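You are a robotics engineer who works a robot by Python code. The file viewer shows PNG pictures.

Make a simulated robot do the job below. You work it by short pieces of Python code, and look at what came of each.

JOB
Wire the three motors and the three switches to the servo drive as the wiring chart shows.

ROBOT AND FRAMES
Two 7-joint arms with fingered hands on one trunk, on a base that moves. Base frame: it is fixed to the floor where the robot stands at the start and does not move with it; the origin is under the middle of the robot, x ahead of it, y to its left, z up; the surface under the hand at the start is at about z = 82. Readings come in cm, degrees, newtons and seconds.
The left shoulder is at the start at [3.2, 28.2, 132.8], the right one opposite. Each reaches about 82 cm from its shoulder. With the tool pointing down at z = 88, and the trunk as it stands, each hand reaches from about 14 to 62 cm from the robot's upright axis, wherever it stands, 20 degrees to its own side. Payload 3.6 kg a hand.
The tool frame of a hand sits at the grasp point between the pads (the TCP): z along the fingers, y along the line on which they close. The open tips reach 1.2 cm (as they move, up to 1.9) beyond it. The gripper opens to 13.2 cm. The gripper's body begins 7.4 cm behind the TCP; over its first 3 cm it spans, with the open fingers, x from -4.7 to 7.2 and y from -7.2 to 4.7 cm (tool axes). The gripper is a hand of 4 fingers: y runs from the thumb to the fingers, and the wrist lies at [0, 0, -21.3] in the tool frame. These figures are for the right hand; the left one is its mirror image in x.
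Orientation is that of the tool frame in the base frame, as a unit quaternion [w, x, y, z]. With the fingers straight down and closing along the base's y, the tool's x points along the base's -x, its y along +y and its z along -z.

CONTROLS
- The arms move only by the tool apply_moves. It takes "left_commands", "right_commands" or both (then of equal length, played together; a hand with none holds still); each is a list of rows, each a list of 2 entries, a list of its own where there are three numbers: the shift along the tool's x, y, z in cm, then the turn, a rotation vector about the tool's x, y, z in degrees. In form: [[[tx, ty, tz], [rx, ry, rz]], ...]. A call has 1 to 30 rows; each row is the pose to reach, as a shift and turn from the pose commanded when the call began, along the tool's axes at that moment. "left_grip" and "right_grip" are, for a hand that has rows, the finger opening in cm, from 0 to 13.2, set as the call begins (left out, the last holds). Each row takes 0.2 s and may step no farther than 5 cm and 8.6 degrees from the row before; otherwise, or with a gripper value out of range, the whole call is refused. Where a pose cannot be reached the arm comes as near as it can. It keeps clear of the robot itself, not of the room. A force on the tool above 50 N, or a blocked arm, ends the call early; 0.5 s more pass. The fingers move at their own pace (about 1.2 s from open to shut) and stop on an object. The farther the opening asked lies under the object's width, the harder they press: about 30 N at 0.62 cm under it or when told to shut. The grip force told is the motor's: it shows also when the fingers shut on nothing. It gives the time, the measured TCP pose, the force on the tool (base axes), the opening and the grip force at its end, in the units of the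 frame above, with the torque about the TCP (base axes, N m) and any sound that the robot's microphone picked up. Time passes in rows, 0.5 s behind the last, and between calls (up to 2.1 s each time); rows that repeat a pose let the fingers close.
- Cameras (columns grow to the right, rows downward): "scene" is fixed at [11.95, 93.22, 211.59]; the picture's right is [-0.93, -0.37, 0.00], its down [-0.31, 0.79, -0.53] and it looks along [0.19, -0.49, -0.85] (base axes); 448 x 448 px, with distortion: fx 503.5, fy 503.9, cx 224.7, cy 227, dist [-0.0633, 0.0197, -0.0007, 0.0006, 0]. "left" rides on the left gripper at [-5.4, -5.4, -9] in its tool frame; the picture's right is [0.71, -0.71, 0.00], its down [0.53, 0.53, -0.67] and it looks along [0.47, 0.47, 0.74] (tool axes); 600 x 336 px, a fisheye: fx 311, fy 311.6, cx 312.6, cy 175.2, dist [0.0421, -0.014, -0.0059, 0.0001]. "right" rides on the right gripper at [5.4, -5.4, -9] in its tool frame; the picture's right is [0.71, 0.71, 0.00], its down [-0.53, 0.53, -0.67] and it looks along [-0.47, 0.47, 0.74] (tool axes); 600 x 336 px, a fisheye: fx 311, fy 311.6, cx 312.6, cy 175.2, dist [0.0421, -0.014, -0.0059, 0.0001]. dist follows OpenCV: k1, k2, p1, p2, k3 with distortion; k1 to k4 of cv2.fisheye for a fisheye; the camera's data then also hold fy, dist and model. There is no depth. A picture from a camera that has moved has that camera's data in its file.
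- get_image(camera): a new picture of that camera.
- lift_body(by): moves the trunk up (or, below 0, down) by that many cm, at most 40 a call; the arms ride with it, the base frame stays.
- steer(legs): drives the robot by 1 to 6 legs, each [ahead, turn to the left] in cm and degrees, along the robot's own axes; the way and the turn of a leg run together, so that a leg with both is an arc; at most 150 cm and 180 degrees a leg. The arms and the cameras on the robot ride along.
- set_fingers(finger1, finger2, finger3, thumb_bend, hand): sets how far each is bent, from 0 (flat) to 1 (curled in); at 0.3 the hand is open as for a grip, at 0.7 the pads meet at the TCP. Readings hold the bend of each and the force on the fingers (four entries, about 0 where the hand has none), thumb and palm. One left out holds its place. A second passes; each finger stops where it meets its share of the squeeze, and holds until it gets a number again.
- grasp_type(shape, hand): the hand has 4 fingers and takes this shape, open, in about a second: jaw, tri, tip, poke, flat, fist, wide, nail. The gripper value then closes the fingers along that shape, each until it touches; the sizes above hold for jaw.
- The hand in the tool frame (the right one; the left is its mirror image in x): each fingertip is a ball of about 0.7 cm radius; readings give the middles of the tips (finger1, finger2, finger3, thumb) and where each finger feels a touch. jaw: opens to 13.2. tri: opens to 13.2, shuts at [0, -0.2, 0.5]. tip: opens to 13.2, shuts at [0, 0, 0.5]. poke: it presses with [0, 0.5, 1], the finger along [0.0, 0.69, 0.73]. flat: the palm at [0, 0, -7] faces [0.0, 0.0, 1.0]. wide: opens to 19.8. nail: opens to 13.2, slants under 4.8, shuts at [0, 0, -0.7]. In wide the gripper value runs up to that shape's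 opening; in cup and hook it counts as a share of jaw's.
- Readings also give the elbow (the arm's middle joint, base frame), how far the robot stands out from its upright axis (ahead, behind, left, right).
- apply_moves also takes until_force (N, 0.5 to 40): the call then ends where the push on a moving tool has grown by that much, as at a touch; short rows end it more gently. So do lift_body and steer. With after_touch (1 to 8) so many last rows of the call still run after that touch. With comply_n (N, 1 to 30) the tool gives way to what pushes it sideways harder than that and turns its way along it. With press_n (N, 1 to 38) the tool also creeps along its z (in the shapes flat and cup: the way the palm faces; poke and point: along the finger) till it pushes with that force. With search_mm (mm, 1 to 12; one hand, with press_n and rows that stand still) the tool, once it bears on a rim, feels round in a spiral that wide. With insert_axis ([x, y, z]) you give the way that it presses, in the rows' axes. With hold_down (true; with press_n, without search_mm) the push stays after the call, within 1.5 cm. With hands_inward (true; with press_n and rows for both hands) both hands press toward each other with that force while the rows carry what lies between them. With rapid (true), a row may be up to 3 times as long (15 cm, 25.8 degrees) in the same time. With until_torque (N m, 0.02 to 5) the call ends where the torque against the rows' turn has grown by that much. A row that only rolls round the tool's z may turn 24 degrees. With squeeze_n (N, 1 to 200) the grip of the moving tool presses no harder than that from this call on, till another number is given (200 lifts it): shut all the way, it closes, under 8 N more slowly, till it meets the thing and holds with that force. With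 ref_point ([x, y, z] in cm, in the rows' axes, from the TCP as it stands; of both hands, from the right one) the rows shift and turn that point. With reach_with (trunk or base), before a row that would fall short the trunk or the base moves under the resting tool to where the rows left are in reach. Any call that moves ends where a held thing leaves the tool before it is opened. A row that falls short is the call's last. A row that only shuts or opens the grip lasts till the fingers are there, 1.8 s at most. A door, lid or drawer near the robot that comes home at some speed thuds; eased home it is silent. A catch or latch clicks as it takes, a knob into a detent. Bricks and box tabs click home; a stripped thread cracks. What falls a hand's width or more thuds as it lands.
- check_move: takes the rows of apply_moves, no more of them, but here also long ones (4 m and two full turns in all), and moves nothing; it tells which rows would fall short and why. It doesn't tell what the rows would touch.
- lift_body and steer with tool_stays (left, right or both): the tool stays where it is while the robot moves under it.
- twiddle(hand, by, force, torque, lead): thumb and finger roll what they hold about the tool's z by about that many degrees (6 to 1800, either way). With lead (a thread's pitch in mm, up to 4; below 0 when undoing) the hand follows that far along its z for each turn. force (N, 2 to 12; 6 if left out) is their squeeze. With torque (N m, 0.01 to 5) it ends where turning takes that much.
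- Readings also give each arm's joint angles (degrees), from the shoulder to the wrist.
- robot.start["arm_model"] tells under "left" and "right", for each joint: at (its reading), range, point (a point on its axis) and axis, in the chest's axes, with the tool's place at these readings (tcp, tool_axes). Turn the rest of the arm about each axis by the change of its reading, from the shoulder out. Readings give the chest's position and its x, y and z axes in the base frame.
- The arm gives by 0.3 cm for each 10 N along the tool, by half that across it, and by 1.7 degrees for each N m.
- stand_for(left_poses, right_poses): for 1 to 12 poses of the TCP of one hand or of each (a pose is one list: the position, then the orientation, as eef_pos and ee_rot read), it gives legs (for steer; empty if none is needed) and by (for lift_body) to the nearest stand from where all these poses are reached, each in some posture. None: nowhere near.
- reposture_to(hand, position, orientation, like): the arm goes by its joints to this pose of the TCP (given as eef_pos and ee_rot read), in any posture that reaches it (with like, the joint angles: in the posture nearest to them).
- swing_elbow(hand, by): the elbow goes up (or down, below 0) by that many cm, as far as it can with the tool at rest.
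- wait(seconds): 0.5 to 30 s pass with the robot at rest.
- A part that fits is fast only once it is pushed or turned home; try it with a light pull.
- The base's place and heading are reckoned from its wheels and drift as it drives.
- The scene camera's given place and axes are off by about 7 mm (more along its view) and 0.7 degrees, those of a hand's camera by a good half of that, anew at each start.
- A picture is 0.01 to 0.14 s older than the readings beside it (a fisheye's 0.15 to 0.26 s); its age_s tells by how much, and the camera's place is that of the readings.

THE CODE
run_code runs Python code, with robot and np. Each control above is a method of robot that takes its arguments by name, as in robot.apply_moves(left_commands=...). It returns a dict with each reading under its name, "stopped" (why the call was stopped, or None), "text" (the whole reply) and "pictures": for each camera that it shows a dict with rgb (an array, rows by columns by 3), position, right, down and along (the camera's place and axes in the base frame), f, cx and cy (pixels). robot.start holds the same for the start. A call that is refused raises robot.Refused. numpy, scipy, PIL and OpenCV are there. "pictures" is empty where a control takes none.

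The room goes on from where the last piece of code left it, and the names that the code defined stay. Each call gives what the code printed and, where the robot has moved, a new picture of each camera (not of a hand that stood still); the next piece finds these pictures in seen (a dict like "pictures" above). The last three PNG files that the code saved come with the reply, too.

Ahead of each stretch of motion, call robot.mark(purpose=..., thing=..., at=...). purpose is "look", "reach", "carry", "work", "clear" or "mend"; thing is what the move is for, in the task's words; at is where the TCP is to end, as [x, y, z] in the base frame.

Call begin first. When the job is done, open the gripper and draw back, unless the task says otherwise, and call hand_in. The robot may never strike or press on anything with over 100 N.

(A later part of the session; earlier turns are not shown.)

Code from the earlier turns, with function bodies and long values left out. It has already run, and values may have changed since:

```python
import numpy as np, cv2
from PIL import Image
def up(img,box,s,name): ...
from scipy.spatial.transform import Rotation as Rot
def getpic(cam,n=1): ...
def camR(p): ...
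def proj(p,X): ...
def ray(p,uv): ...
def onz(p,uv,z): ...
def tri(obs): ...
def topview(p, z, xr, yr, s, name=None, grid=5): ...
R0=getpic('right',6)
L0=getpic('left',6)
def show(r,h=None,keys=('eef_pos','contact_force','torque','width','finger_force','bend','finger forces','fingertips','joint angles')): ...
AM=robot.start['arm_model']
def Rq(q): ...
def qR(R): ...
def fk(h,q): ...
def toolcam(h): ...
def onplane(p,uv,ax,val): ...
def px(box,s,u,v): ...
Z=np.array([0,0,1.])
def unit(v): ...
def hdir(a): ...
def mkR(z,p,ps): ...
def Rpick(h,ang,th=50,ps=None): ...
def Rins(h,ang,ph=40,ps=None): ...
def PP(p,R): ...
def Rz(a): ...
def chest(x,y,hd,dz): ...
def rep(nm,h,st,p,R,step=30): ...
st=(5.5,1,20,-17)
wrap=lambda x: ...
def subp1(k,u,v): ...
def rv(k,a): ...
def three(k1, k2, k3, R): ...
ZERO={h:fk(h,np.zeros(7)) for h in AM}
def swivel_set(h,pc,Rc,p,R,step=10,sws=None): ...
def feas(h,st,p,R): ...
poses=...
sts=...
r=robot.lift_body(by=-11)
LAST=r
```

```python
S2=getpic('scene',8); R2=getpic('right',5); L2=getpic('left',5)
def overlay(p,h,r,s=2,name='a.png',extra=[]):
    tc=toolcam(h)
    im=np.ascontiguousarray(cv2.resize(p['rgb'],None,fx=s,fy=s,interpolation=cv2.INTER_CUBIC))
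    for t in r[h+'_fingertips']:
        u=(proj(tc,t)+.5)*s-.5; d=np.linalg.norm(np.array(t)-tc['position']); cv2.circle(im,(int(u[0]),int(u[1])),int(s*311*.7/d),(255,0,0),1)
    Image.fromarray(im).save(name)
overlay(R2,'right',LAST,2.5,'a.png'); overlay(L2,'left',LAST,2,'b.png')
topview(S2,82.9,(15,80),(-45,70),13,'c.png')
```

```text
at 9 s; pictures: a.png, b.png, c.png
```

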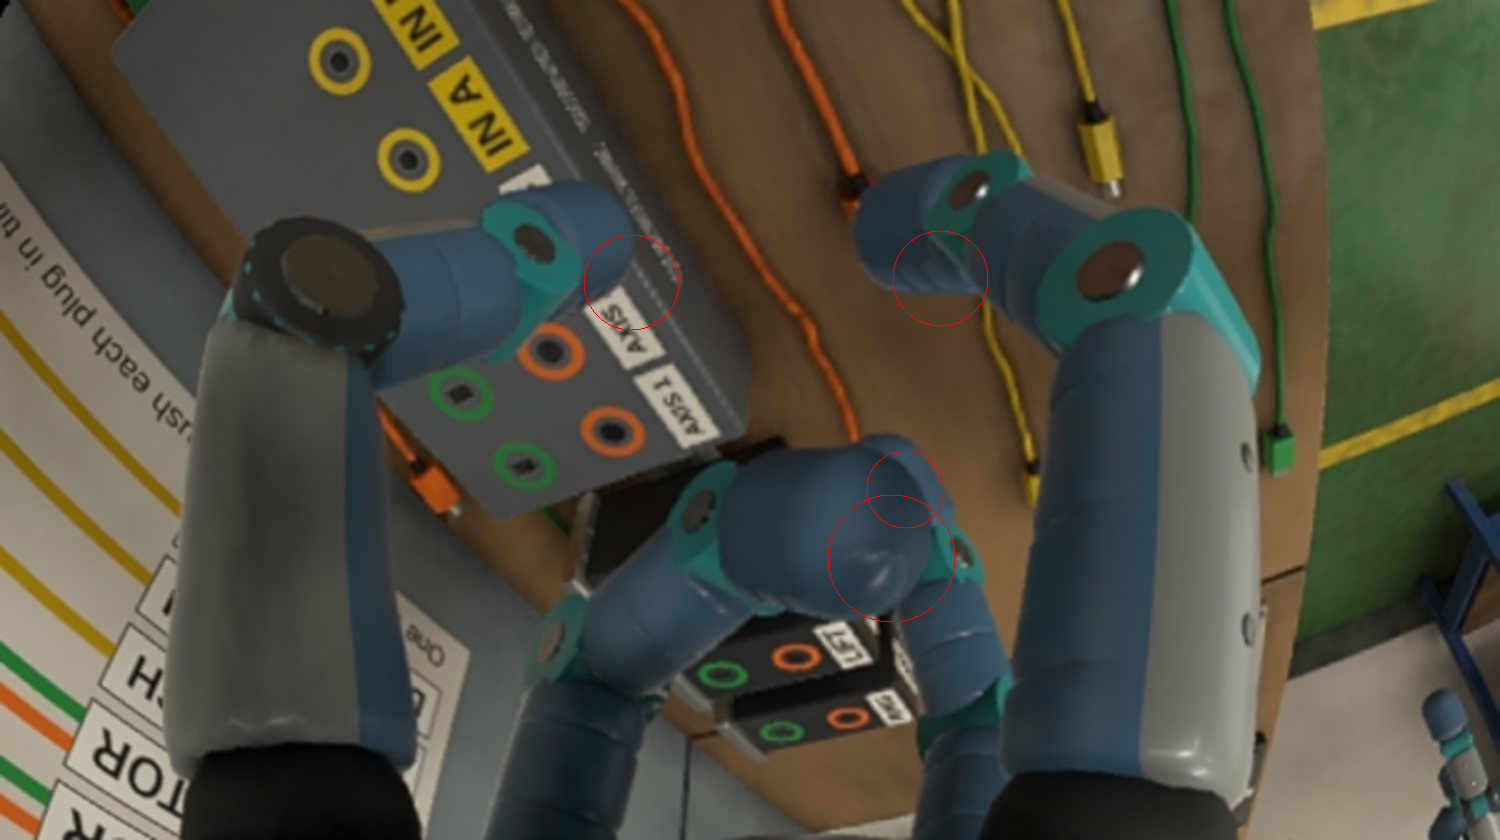

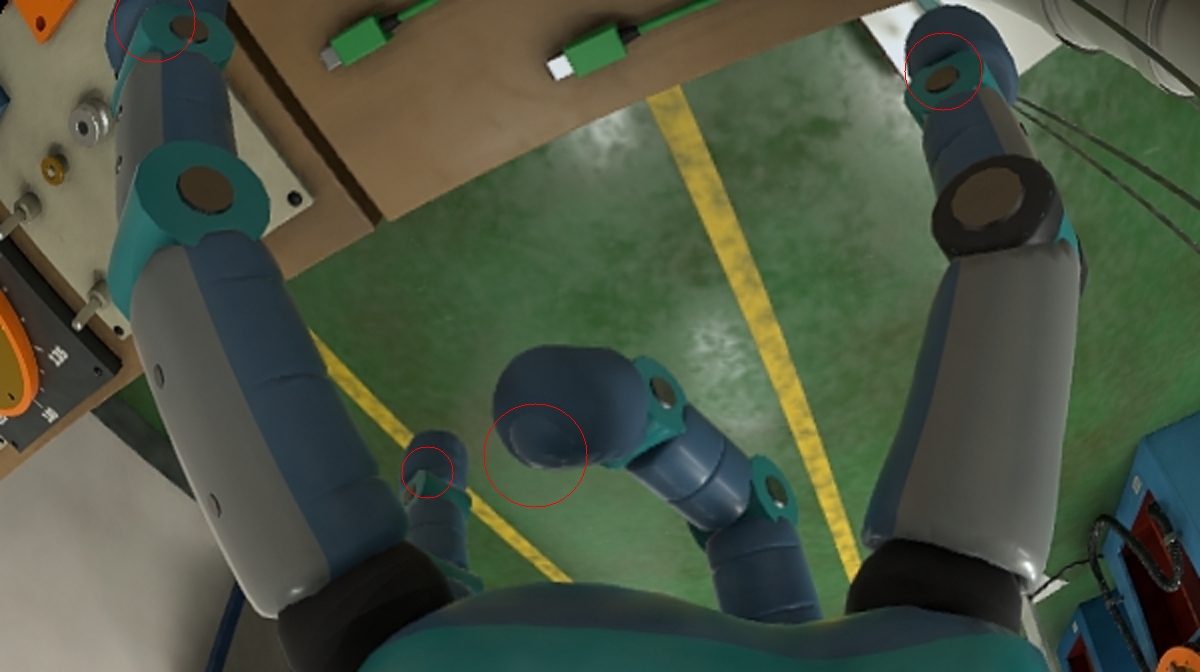

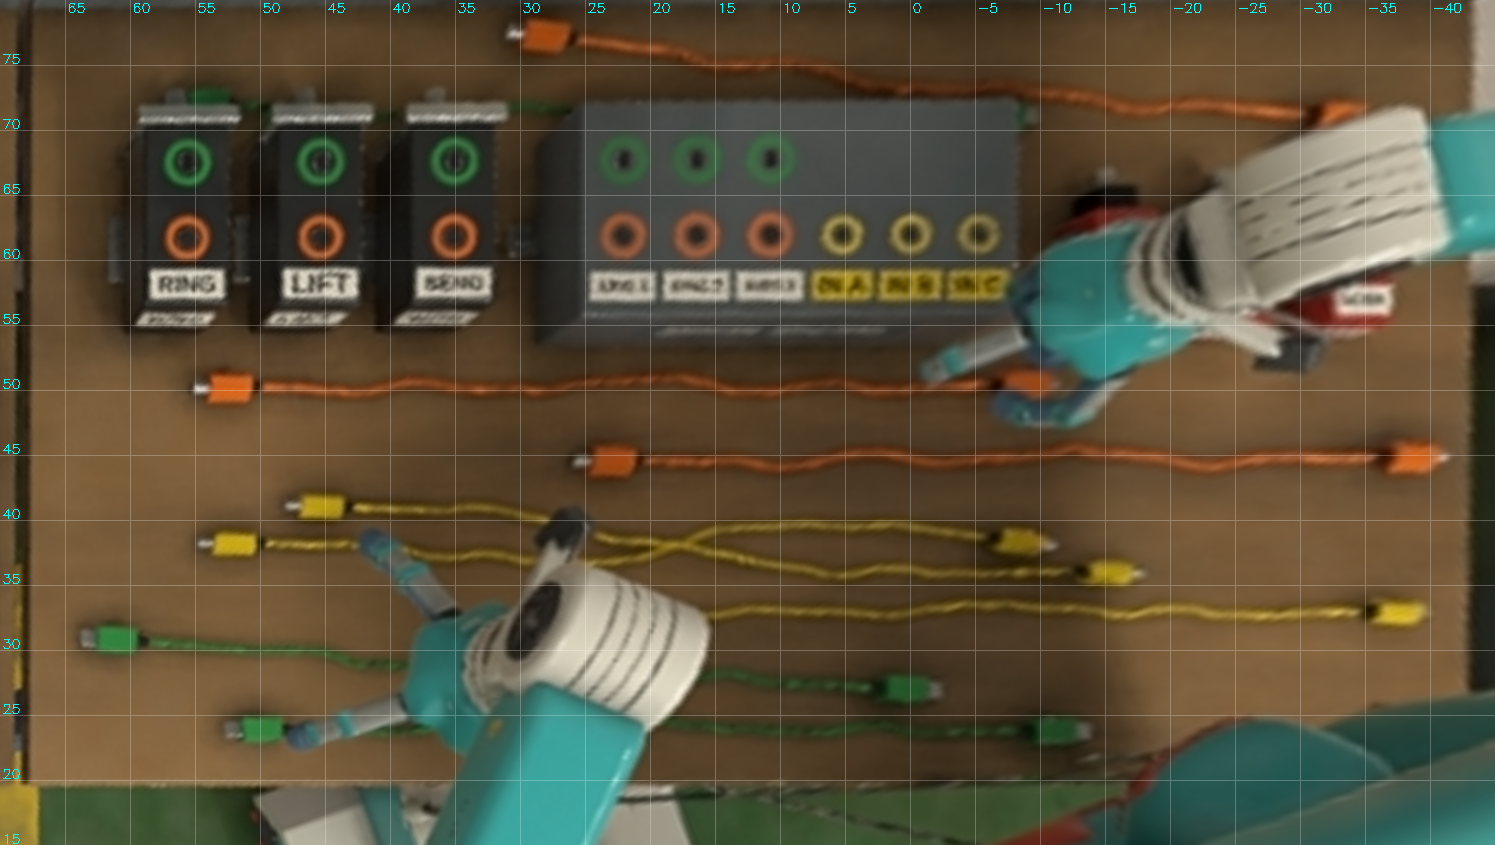

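```python
from scipy.spatial.transform import Slerp
CMD={}
def meas(r,h): return np.array(r[h+'_eef_pos'],float),Rq(r[h+'_ee_rot'])
for h in ('left','right'): CMD[h]=meas(LAST,h)
def rang(A,B): return np.degrees(np.linalg.norm(Rot.from_matrix(A.T@B).as_rotvec()))
def mkpath(h,wps,vmax=4.0,wmax=7.8,rnd=3.0,n=None,ease=True):
    P=[CMD[h][0]]+[np.array(w[0],float) for w in wps]; Rs=[CMD[h][1]]
    for w in wps: Rs.append(Rs[-1] if w[1] is None else w[1])
    c=np.array([max(np.linalg.norm(P[i+1]-P[i])/vmax,rang(Rs[i],Rs[i+1])/wmax,1e-3) for i in range(len(wps))])
    T=np.r_[0,np.cumsum(c)]; tt=np.linspace(0,T[-1],600)
    pp=np.stack([np.interp(tt,T,np.array(P)[:,k]) for k in range(3)],1)
    qq=Slerp(T,Rot.from_matrix(np.array(Rs)))(tt).as_quat()
    for i in range(1,len(qq)):
        if qq[i]@qq[i-1]<0: qq[i]*=-1
    if len(wps)>1 and rnd>0:
        k=max(1,int(min(rnd/vmax,c.min()*0.9)/T[-1]*600))
        def sm(a):
            e=np.r_[2*a[0]-a[k:0:-1],a,2*a[-1]-a[-2:-k-2:-1]]
            return np.stack([np.convolve(e[:,j],np.ones(2*k+1)/(2*k+1),'valid') for j in range(a.shape[1])],1)
        pp=sm(pp); qq=sm(qq)
    if n is None: n=max(1,int(np.ceil(T[-1]+(1.5 if ease and T[-1]>1.2 else 0))))
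    w=np.ones(n)
    if ease and n>=3: w[0]=0.5; w[-1]=0.35; w[-2]=min(w[-2],0.75)
    s=np.cumsum(w)/w.sum()*599; out=[]
    for x in s:
        i=min(int(x),598); f=x-i
        out.append((pp[i]*(1-f)+pp[i+1]*f,Rot.from_quat(qq[i]*(1-f)+qq[i+1]*f).as_matrix()))
    return out
def torows(h,path):
    p0,R0_=CMD[h]
    return [[[float(x) for x in R0_.T@(p-p0)],[float(x) for x in np.degrees(Rot.from_matrix(R0_.T@R).as_rotvec())]] for p,R in path]
LOG=[]
def run(paths,check=True,hold=0,**kw):
    global LAST
    n=max(len(p) for p in paths.values())+hold
    paths={h:p+[p[-1]]*(n-len(p)) for h,p in paths.items()}
    for i0 in range(0,n,30):
        a={h+'_commands':torows(h,p[i0:i0+30]) for h,p in paths.items()}
        if check:
            c=robot.check_move(**a)
            if 'fall short' in c['text']: print('NOT RUN:',c['text']); return None
        r=robot.apply_moves(**a,**kw); LAST=r; LOG.append(r['text'])
        for h,p in paths.items():
            pm,Rm=meas(r,h); pe,Re=p[i0:i0+30][-1]
            if r['stopped'] or 'press_n' in kw or np.linalg.norm(pm-pe)>0.8: CMD[h]=(pm,Rm)
            else: CMD[h]=(pe,Re)
            print(h,'at',pm.round(2),'err',(pm-pe).round(2),'ang %.2f'%rang(Rm,Re),'F',r[h+'_contact_force'],'elbow',r[h+'_elbow'],'q',r[h+'_joint angles'])
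        if r['stopped']: print('STOPPED',r['stopped']); break
    return r
def go(h,*wps,vmax=4.0,wmax=7.8,rnd=3.0,n=None,ease=True,**kw):
    return run({h:mkpath(h,wps,vmax,wmax,rnd,n,ease)},**kw)
def chk(h,*wps,**kw):
    path=mkpath(h,wps,**kw); path=path[::int(np.ceil(len(path)/29))]+[path[-1]]
    print(len(path),robot.check_move(**{h+'_commands':torows(h,path)})['text'])
Rp=Rpick('right',-90,47)
pin=np.array([43.8,-34.7,83.0]); tcp=pin-0.45*Rp[:,2]
chk('right',(tcp+[0,1.5,5.5],Rp),(tcp,Rp))
```

```text
17 every row is in reach
right fingertips at the last pose, as now bent (base frame): [[44.0, -37.0, 85.4], [41.0, -34.8, 83.1], [44.0, -32.8, 87.2], [47.0, -34.8, 83.1]]
at 9 s; pictures: scene
```

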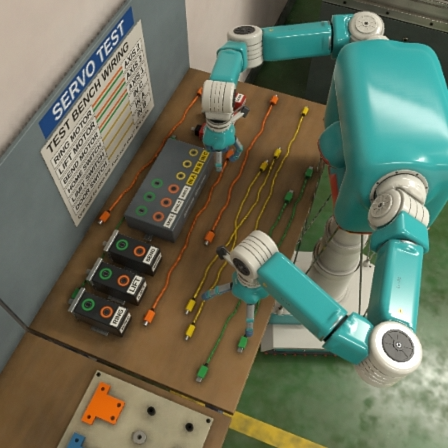

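```python
VIEWS={}
def snap(h,name,n=4):
    p=getpic(h,n); p['hand']=h; p['pose']=meas(LAST,h); p['cmd']=CMD[h]; p['tips']=np.array(LAST[h+'_fingertips']); p['stand']=STAND; VIEWS[name]=p; return p
STAND=1
for nm,p,h,r,s in (('R0',R0,'right',robot.start,0),('L0',L0,'left',robot.start,0),('R2',R2,'right',LAST,1),('L2',L2,'left',LAST,1)):
    p['hand']=h; p['pose']=meas(r,h); p['cmd']=p['pose']; p['tips']=np.array(r[h+'_fingertips']); p['stand']=s; VIEWS[nm]=p
path=mkpath('right',[(tcp+[0,1.0,6.0],Rp)])
k=int(len(path)*0.62)
r=run({'right':path[:k]}); snap('right','R3')
r=run({'right':path[k:]}); snap('right','R4')
up(VIEWS['R3']['rgb'],(0,0,600,336),2.5,'a.png'); overlay(VIEWS['R4'],'right',LAST,2.5,'b.png')
```

```text
right at [ 44.12 -15.26  96.25] err [ 0.26 -0.23  0.11] ang 0.20 F [-0.5, 0.3, -0.1] elbow [49.35, -32.36, 123.91] q [81.4, 54.4, -89.5, 119.2, 96.6, -99.8, -51.3]
right at [ 43.9  -33.38  89.32] err [ 0.1  -0.01  0.01] ang 0.18 F [0.2, 0.1, -0.9] elbow [46.44, -40.73, 121.33] q [70.3, 68.2, -107.1, 126.7, 70.0, -102.1, -80.2]
at 13 s; pictures: scene, right, a.png, b.png
```

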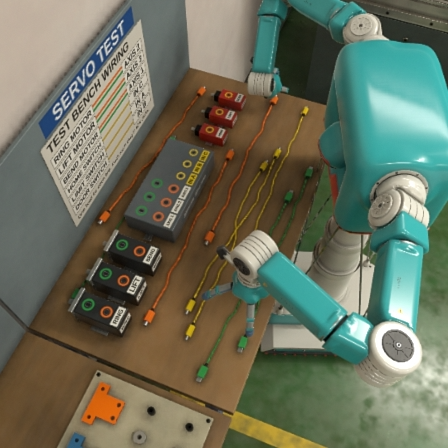

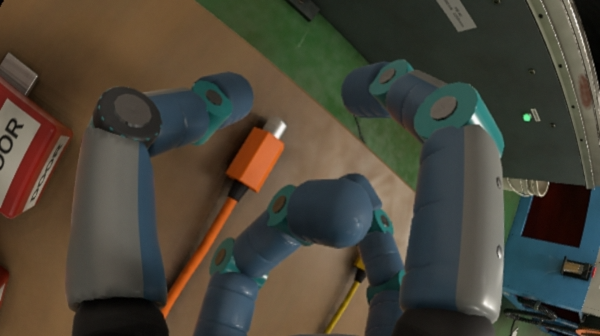

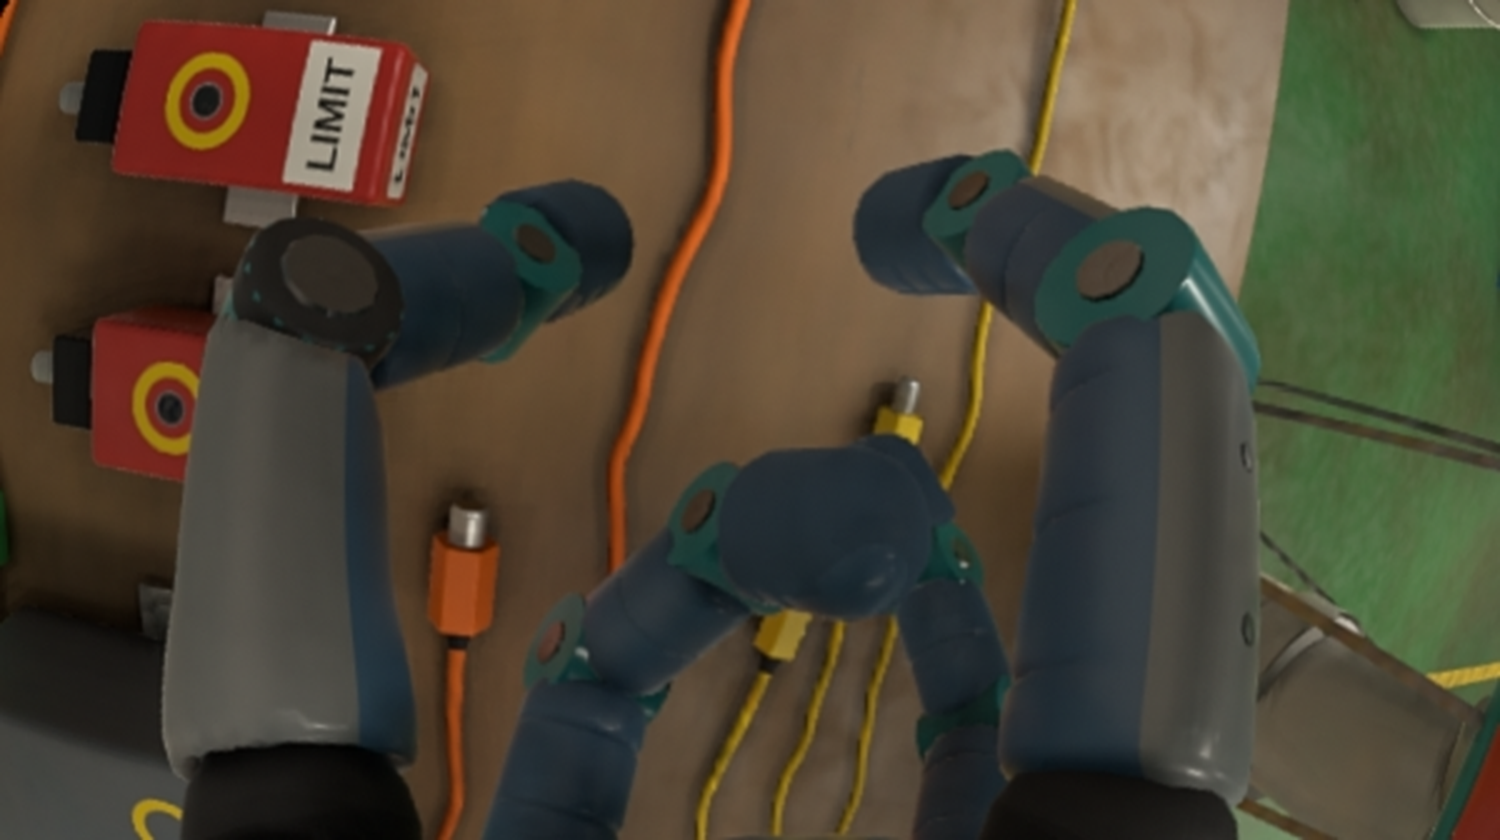

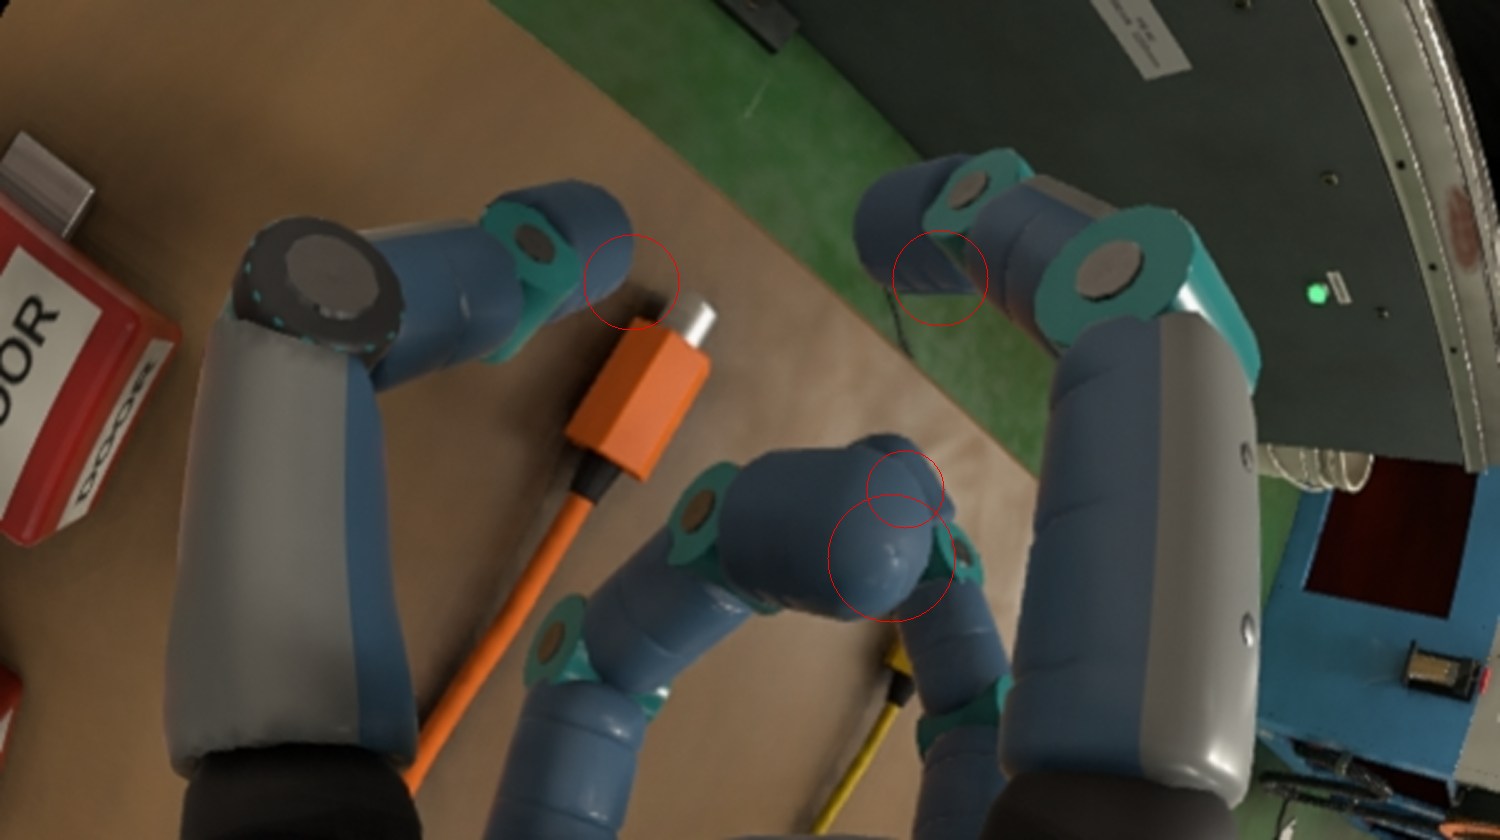

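```python
up(L0['rgb'],(0,0,600,336),2.5,'a.png'); up(R0['rgb'],(0,0,600,336),2.5,'b.png')
S4=getpic('scene',8)
def mask_of(im,col):
    f=im.astype(float)+1; R_,G_,B_=f[...,0],f[...,1],f[...,2]
    if col=='o': return np.clip((R_-np.maximum(G_,B_))/(R_+G_+B_)*4-0.25,0,1)
    if col=='g': return np.clip((G_-np.maximum(R_,B_))/(R_+G_+B_)*6-0.15,0,1)
    if col=='y': return np.clip((np.minimum(R_,G_)-B_)/(R_+G_+B_)*4-0.35,0,1)
def patch(p,c,half=3.5,s=20):
    g=np.arange(-half,half+1e-6,1/s); Y,X=np.meshgrid(c[1]-g,c[0]-g)
    uv=proj(p,np.stack([X,Y,np.full_like(X,c[2])],-1)).astype(np.float32)
    return cv2.remap(np.asarray(p['rgb'],np.uint8),uv[...,0],uv[...,1],cv2.INTER_CUBIC),X,Y
RR={'o':(1.15,1.6),'g':(1.15,1.6),'y':(0.95,1.35)}
def findring(p,c,col,search=1.6,s=20):
    im,X,Y=patch(p,c,search+2.4,s); m=mask_of(im,col).astype(np.float32)
    r0,r1=RR[col]; g=np.arange(-2.2,2.2+1e-6,1/s); d=np.hypot(*np.meshgrid(g,g))
    T=np.exp(-((d-(r0+r1)/2)/0.28)**2).astype(np.float32)
    sc=cv2.matchTemplate(m,T,cv2.TM_CCOEFF_NORMED); i,j=np.unravel_index(np.argmax(sc),sc.shape); k=(len(g)-1)//2
    def sub(a,b,c_): return 0.5*(a-c_)/(a-2*b+c_) if (a-2*b+c_)<0 else 0
    di=sub(*sc[i-1:i+2,j]) if 0<i<sc.shape[0]-1 else 0; dj=sub(*sc[i,j-1:j+2]) if 0<j<sc.shape[1]-1 else 0
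    P=np.array([X[i+k,j+k]-di/s,Y[i+k,j+k]-dj/s,c[2]])
    im=np.ascontiguousarray(im); cv2.circle(im,(j+k,i+k),int(r1*s),(255,255,255),1); cv2.circle(im,(j+k,i+k),2,(255,255,255),1)
    return P,proj(p,P),float(sc.max()),im
SOCK={'C':([59.1,2.4,87.6],'y'),'B':([59.1,7.7,87.6],'y'),'A':([59.1,12.9,87.6],'y'),'o3':([59.1,18.2,87.6],'o'),'o2':([59.1,23.5,87.6],'o'),'o1':([59.1,28.8,87.6],'o'),
'g3':([64.8,18.2,87.6],'g'),'g2':([64.8,23.5,87.6],'g'),'g1':([64.8,28.8,87.6],'g'),'oB':([58.8,39.7,88.8],'o'),'gB':([64.4,39.7,88.8],'g'),'oL':([58.8,49.5,88.8],'o'),'gL':([64.4,49.5,88.8],'g'),'oR':([58.8,59.3,88.8],'o'),'gR':([64.4,59.3,88.8],'g'),
'HOME':([57.9,-10.7,87.2],'y'),'LIMIT':([57.9,-19.5,87.2],'y'),'DOOR':([57.9,-28.3,87.2],'y')}
OBS=[]; tiles=[]
VIEWS['S']=S4; S4['hand']='scene'
for vn in ('S','R0','R2','R3'):
    p=VIEWS[vn]
    for k,(c,col) in SOCK.items():
        c=np.array(c)+([1,-2.3,0] if vn=='S' else 0); u=proj(p,c)
        if not(5<u[0]<p['rgb'].shape[1]-5 and 5<u[1]<p['rgb'].shape[0]-5): continue
        P,uv,sc,im=findring(p,c,col)
        if sc>0.5:
            OBS.append((vn,k,uv)); cv2.putText(im,'%s %s %.2f'%(vn,k,sc),(2,12),0,0.45,(255,255,255),1); tiles.append(im); print(vn,k,P.round(2),round(sc,2))
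def sheet(tiles,name,w=9):
    while len(tiles)%w: tiles=tiles+[tiles[0]*0]
    Image.fromarray(np.vstack([np.hstack(tiles[i:i+w]) for i in range(0,len(tiles),w)])).save(name)
sheet(tiles,'c.png')
```

```text
S A [60.07  8.8  87.6 ] 0.54
S o3 [60.09 14.1  87.6 ] 0.54
S o2 [60.08 19.4  87.6 ] 0.67
S o1 [60.06 24.7  87.6 ] 0.72
S g3 [65.72 14.1  87.6 ] 0.62
S g2 [65.69 19.4  87.6 ] 0.75
S g1 [65.67 24.7  87.6 ] 0.83
S oB [59.17 37.85 88.8 ] 0.53
S gB [65.   37.85 88.8 ] 0.6
S oL [59.74 47.31 88.8 ] 0.55
S gL [65.1  47.55 88.8 ] 0.61
S oR [59.14 57.36 88.8 ] 0.59
S gR [64.93 57.35 88.8 ] 0.63
R0 C [58.97  2.35 87.6 ] 0.97
R0 B [58.97  7.37 87.6 ] 0.96
R0 A [58.98 12.39 87.6 ] 0.95
R0 o3 [58.97 17.71 87.6 ] 0.93
R0 o2 [58.98 23.13 87.6 ] 0.91
R0 o1 [58.97 28.56 87.6 ] 0.88
R0 g3 [64.64 17.7  87.6 ] 0.93
R0 g2 [64.62 23.12 87.6 ] 0.92
R0 g1 [64.63 28.56 87.6 ] 0.9
R0 oB [58.3  39.75 88.8 ] 0.63
R0 gB [63.82 39.77 88.8 ] 0.66
R0 HOME [ 57.54 -10.68  87.2 ] 0.92
R2 B [59.26  6.58 87.6 ] 0.99
R2 A [59.29 11.71 87.6 ] 0.99
R2 o2 [59.34 22.77 87.6 ] 0.85
R2 o1 [59.38 28.28 87.6 ] 0.97
R2 g2 [65.15 22.72 87.6 ] 0.92
R2 g1 [65.17 28.25 87.6 ] 0.91
R2 oL [58.76 49.55 88.8 ] 0.66
R2 gL [64.25 49.35 88.8 ] 0.66
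R2 oR [58.65 58.81 88.8 ] 0.54
R2 gR [64.34 59.19 88.8 ] 0.65
R3 C [59.47  3.92 87.6 ] 0.63
R3 HOME [ 58.05 -10.95  87.2 ] 0.75
R3 LIMIT [ 58.2 -19.1  87.2] 0.9
at 13 s; pictures: a.png, b.png, c.png
```

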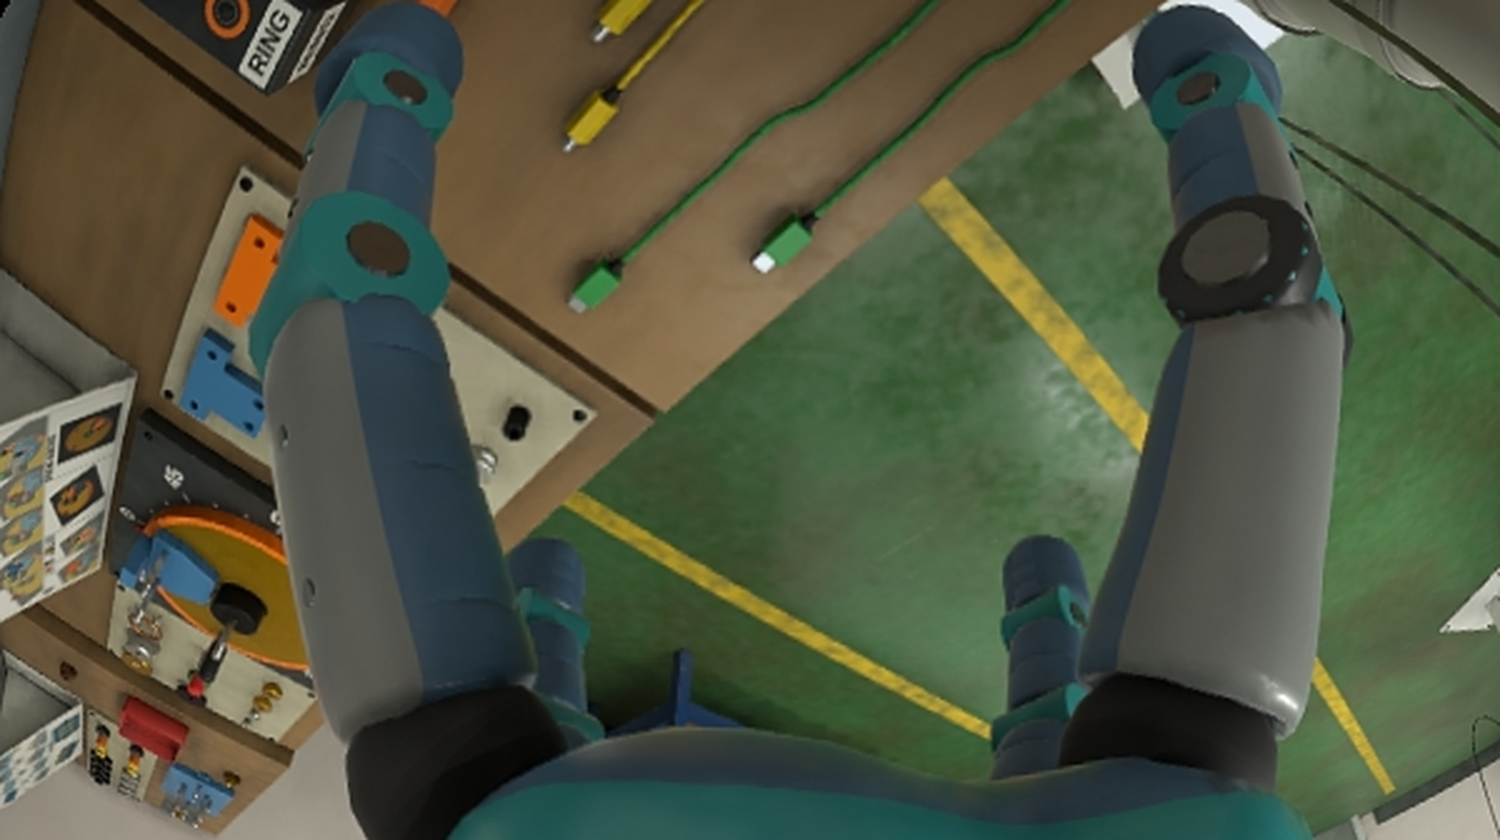

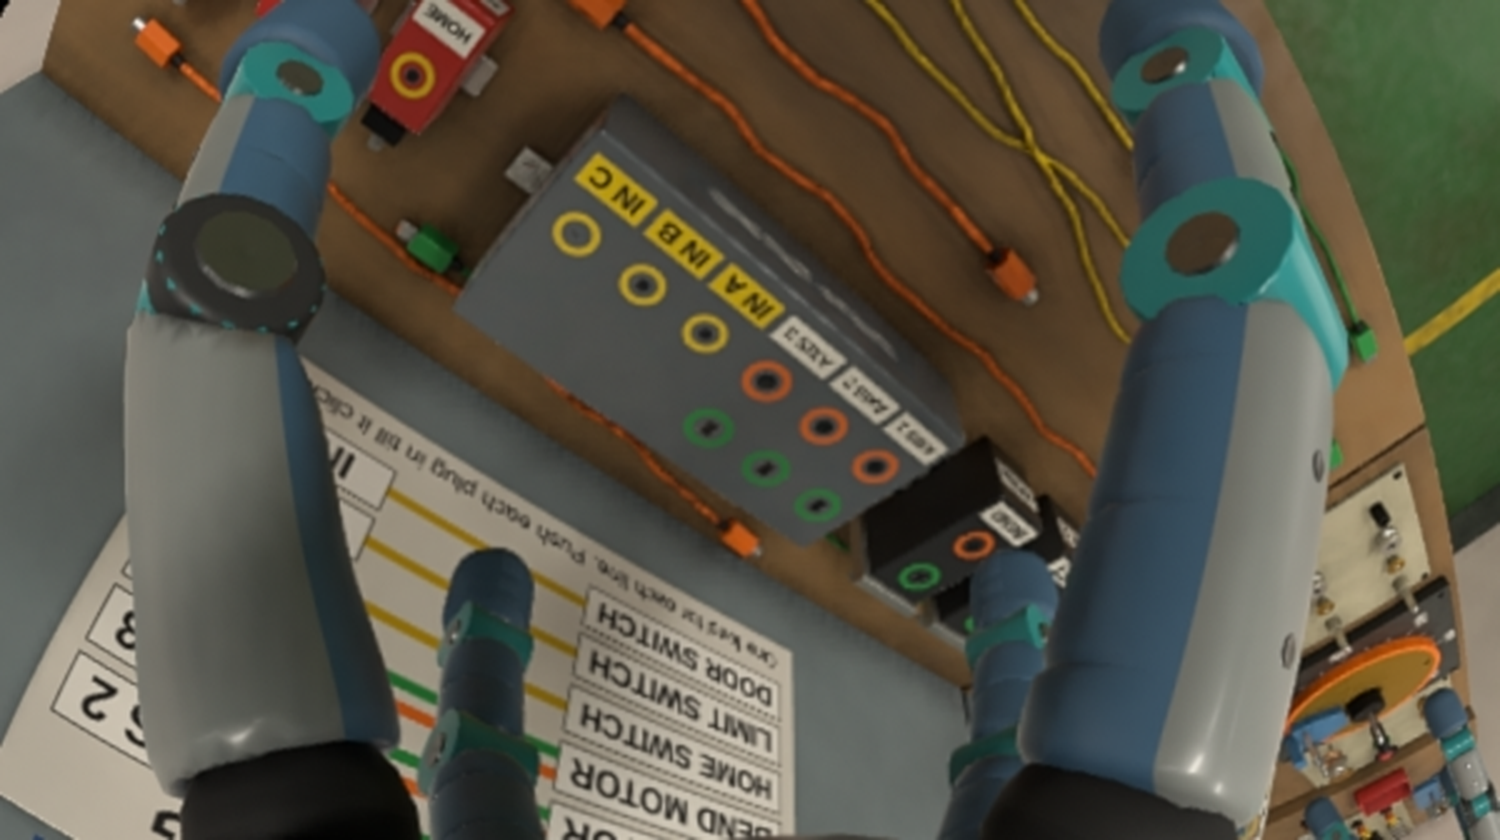

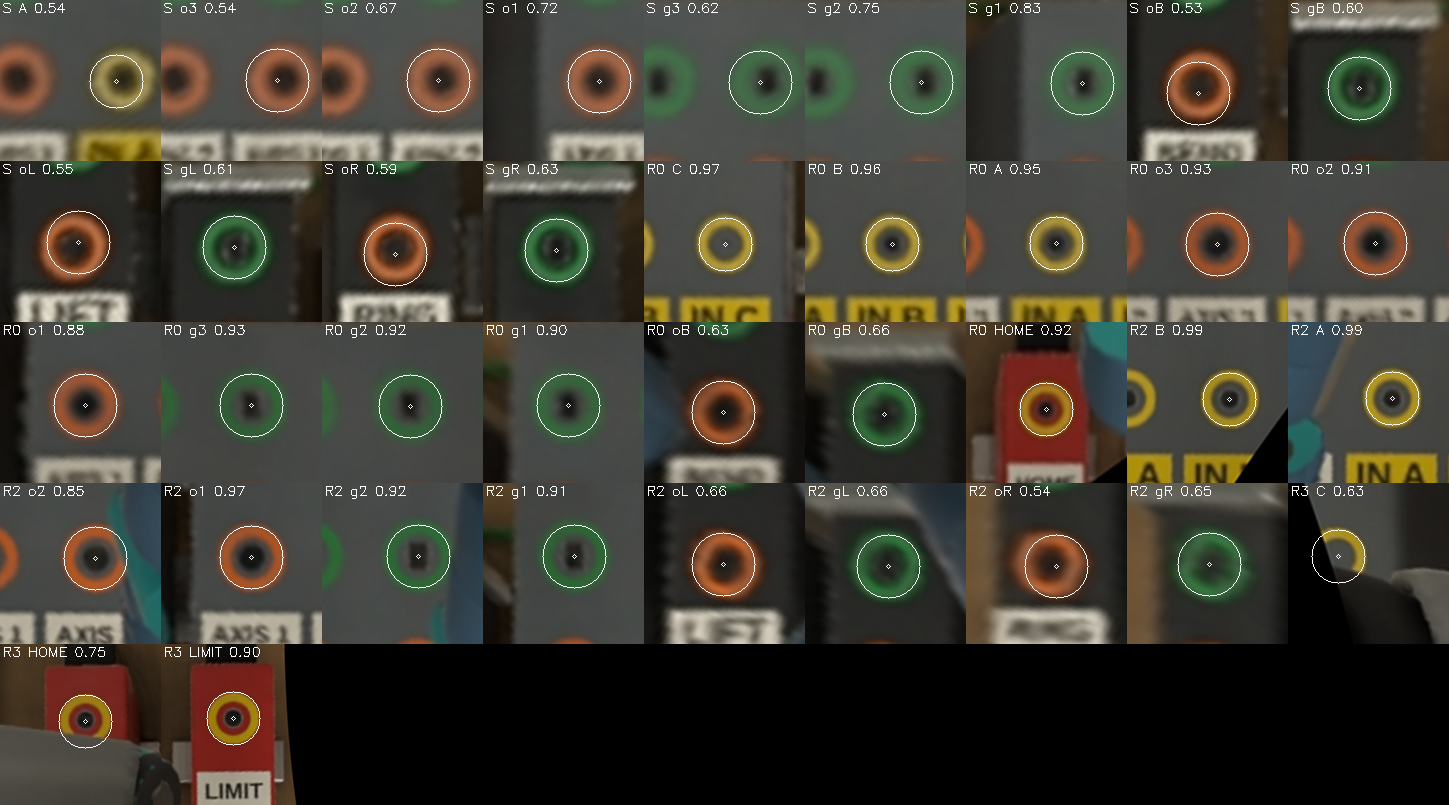

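```python
from scipy.optimize import least_squares
def mask_of(im,col):
    f=im.astype(float); R_,G_,B_=f[...,0],f[...,1],f[...,2]
    if col=='o': return np.clip((R_-G_-5)/100,0,1.5)*np.clip((G_-B_+10)/20,0,1)
    if col=='g': return np.clip((G_-np.maximum(R_,B_)-2)/50,0,1.5)
    if col=='y': return np.clip((np.minimum(R_,G_)-B_-20)/100,0,1.5)
OBS=[]; tiles=[]
for vn in ('S','R0','R2','R3','L0'):
    p=VIEWS[vn]
    for k,(c,col) in SOCK.items():
        c=np.array(c)+(([1,-4,0] if c[1]<35 else [1,-2,0]) if vn=='S' else 0); u=proj(p,c)
        if not(5<u[0]<p['rgb'].shape[1]-5 and 5<u[1]<p['rgb'].shape[0]-5): continue
        P,uv,sc,im=findring(p,c,col)
        if sc>0.6 and (vn,k) not in [('R3','C')]:
            OBS.append((vn,k,uv,0.4 if sc>0.85 else 0.7)); cv2.putText(im,'%s %s %.2f'%(vn,k,sc),(2,12),0,0.45,(255,255,255),1); tiles.append(im)
PLUG={'G1a':(23,51.7),'G1b':(23,-9),'G2a':(29.8,63),'G2b':(26,2.5),'G3b':(69.6,-4),'Y1a':(32,26),'Y1b':(32,-35),'Y2a':(37.2,54),'Y2b':(37.3,-6),'Y3a':(40,47.5),'Y3b':(35,-13),'O1a':(43.5,25.7),'O1b':(43.8,-35.3),'O2a':(49.1,54.5),'O2b':(49.2,-6),'O3a':(76,31),'O3b':(70,-29.5)}
def findplug(p,c,col,half=4.0,s=20):
    im,X,Y=patch(p,c,half,s); f=im.astype(float)+1; R_,G_,B_=f[...,0],f[...,1],f[...,2]
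    if col=='o': m=((R_-G_)/R_>0.42)&((R_-B_)/R_>0.68)&(R_>60)
    if col=='g': m=(G_>R_*1.12)&(G_>B_*1.25)&(G_>25)
    if col=='y': m=((G_-B_)/G_>0.55)&(G_>R_*0.76)&(G_>60)
    m=cv2.morphologyEx(m.astype(np.uint8),cv2.MORPH_OPEN,cv2.getStructuringElement(cv2.MORPH_ELLIPSE,(int(1.0*s)|1,)*2))
    n,lab,st,cen=cv2.connectedComponentsWithStats(m)
    if n<2: return None
    i=1+np.argmin(np.hypot(*(cen[1:]-half*s).T)); mm=lab==i
    P=np.array([X[mm].mean(),Y[mm].mean(),c[2]]); im=np.ascontiguousarray(im)
    cs,_=cv2.findContours(mm.astype(np.uint8),0,1); cv2.drawContours(im,cs,-1,(255,255,255),1)
    return P,proj(p,P),mm.sum()/s/s,im
POBS=[]
for vn in ('S','R0','R2','R3','R4','L0','L2'):
    p=VIEWS[vn]
    for k,c in PLUG.items():
        c=np.array([*c,82.9])+([1,-2.5,0] if vn=='S' else 0); u=proj(p,c)
        if not(5<u[0]<p['rgb'].shape[1]-5 and 5<u[1]<p['rgb'].shape[0]-5): continue
        o=findplug(p,c,k[0].lower())
        if o and o[2]>3.5:
            POBS.append((vn,k,o[1],0.7)); cv2.putText(o[3],'%s %s %.1f'%(vn,k,o[2]),(2,12),0,0.45,(255,255,255),1); tiles.append(o[3])
sheet(tiles,'c.png')
```

```text
at 13 s; pictures: c.png
```

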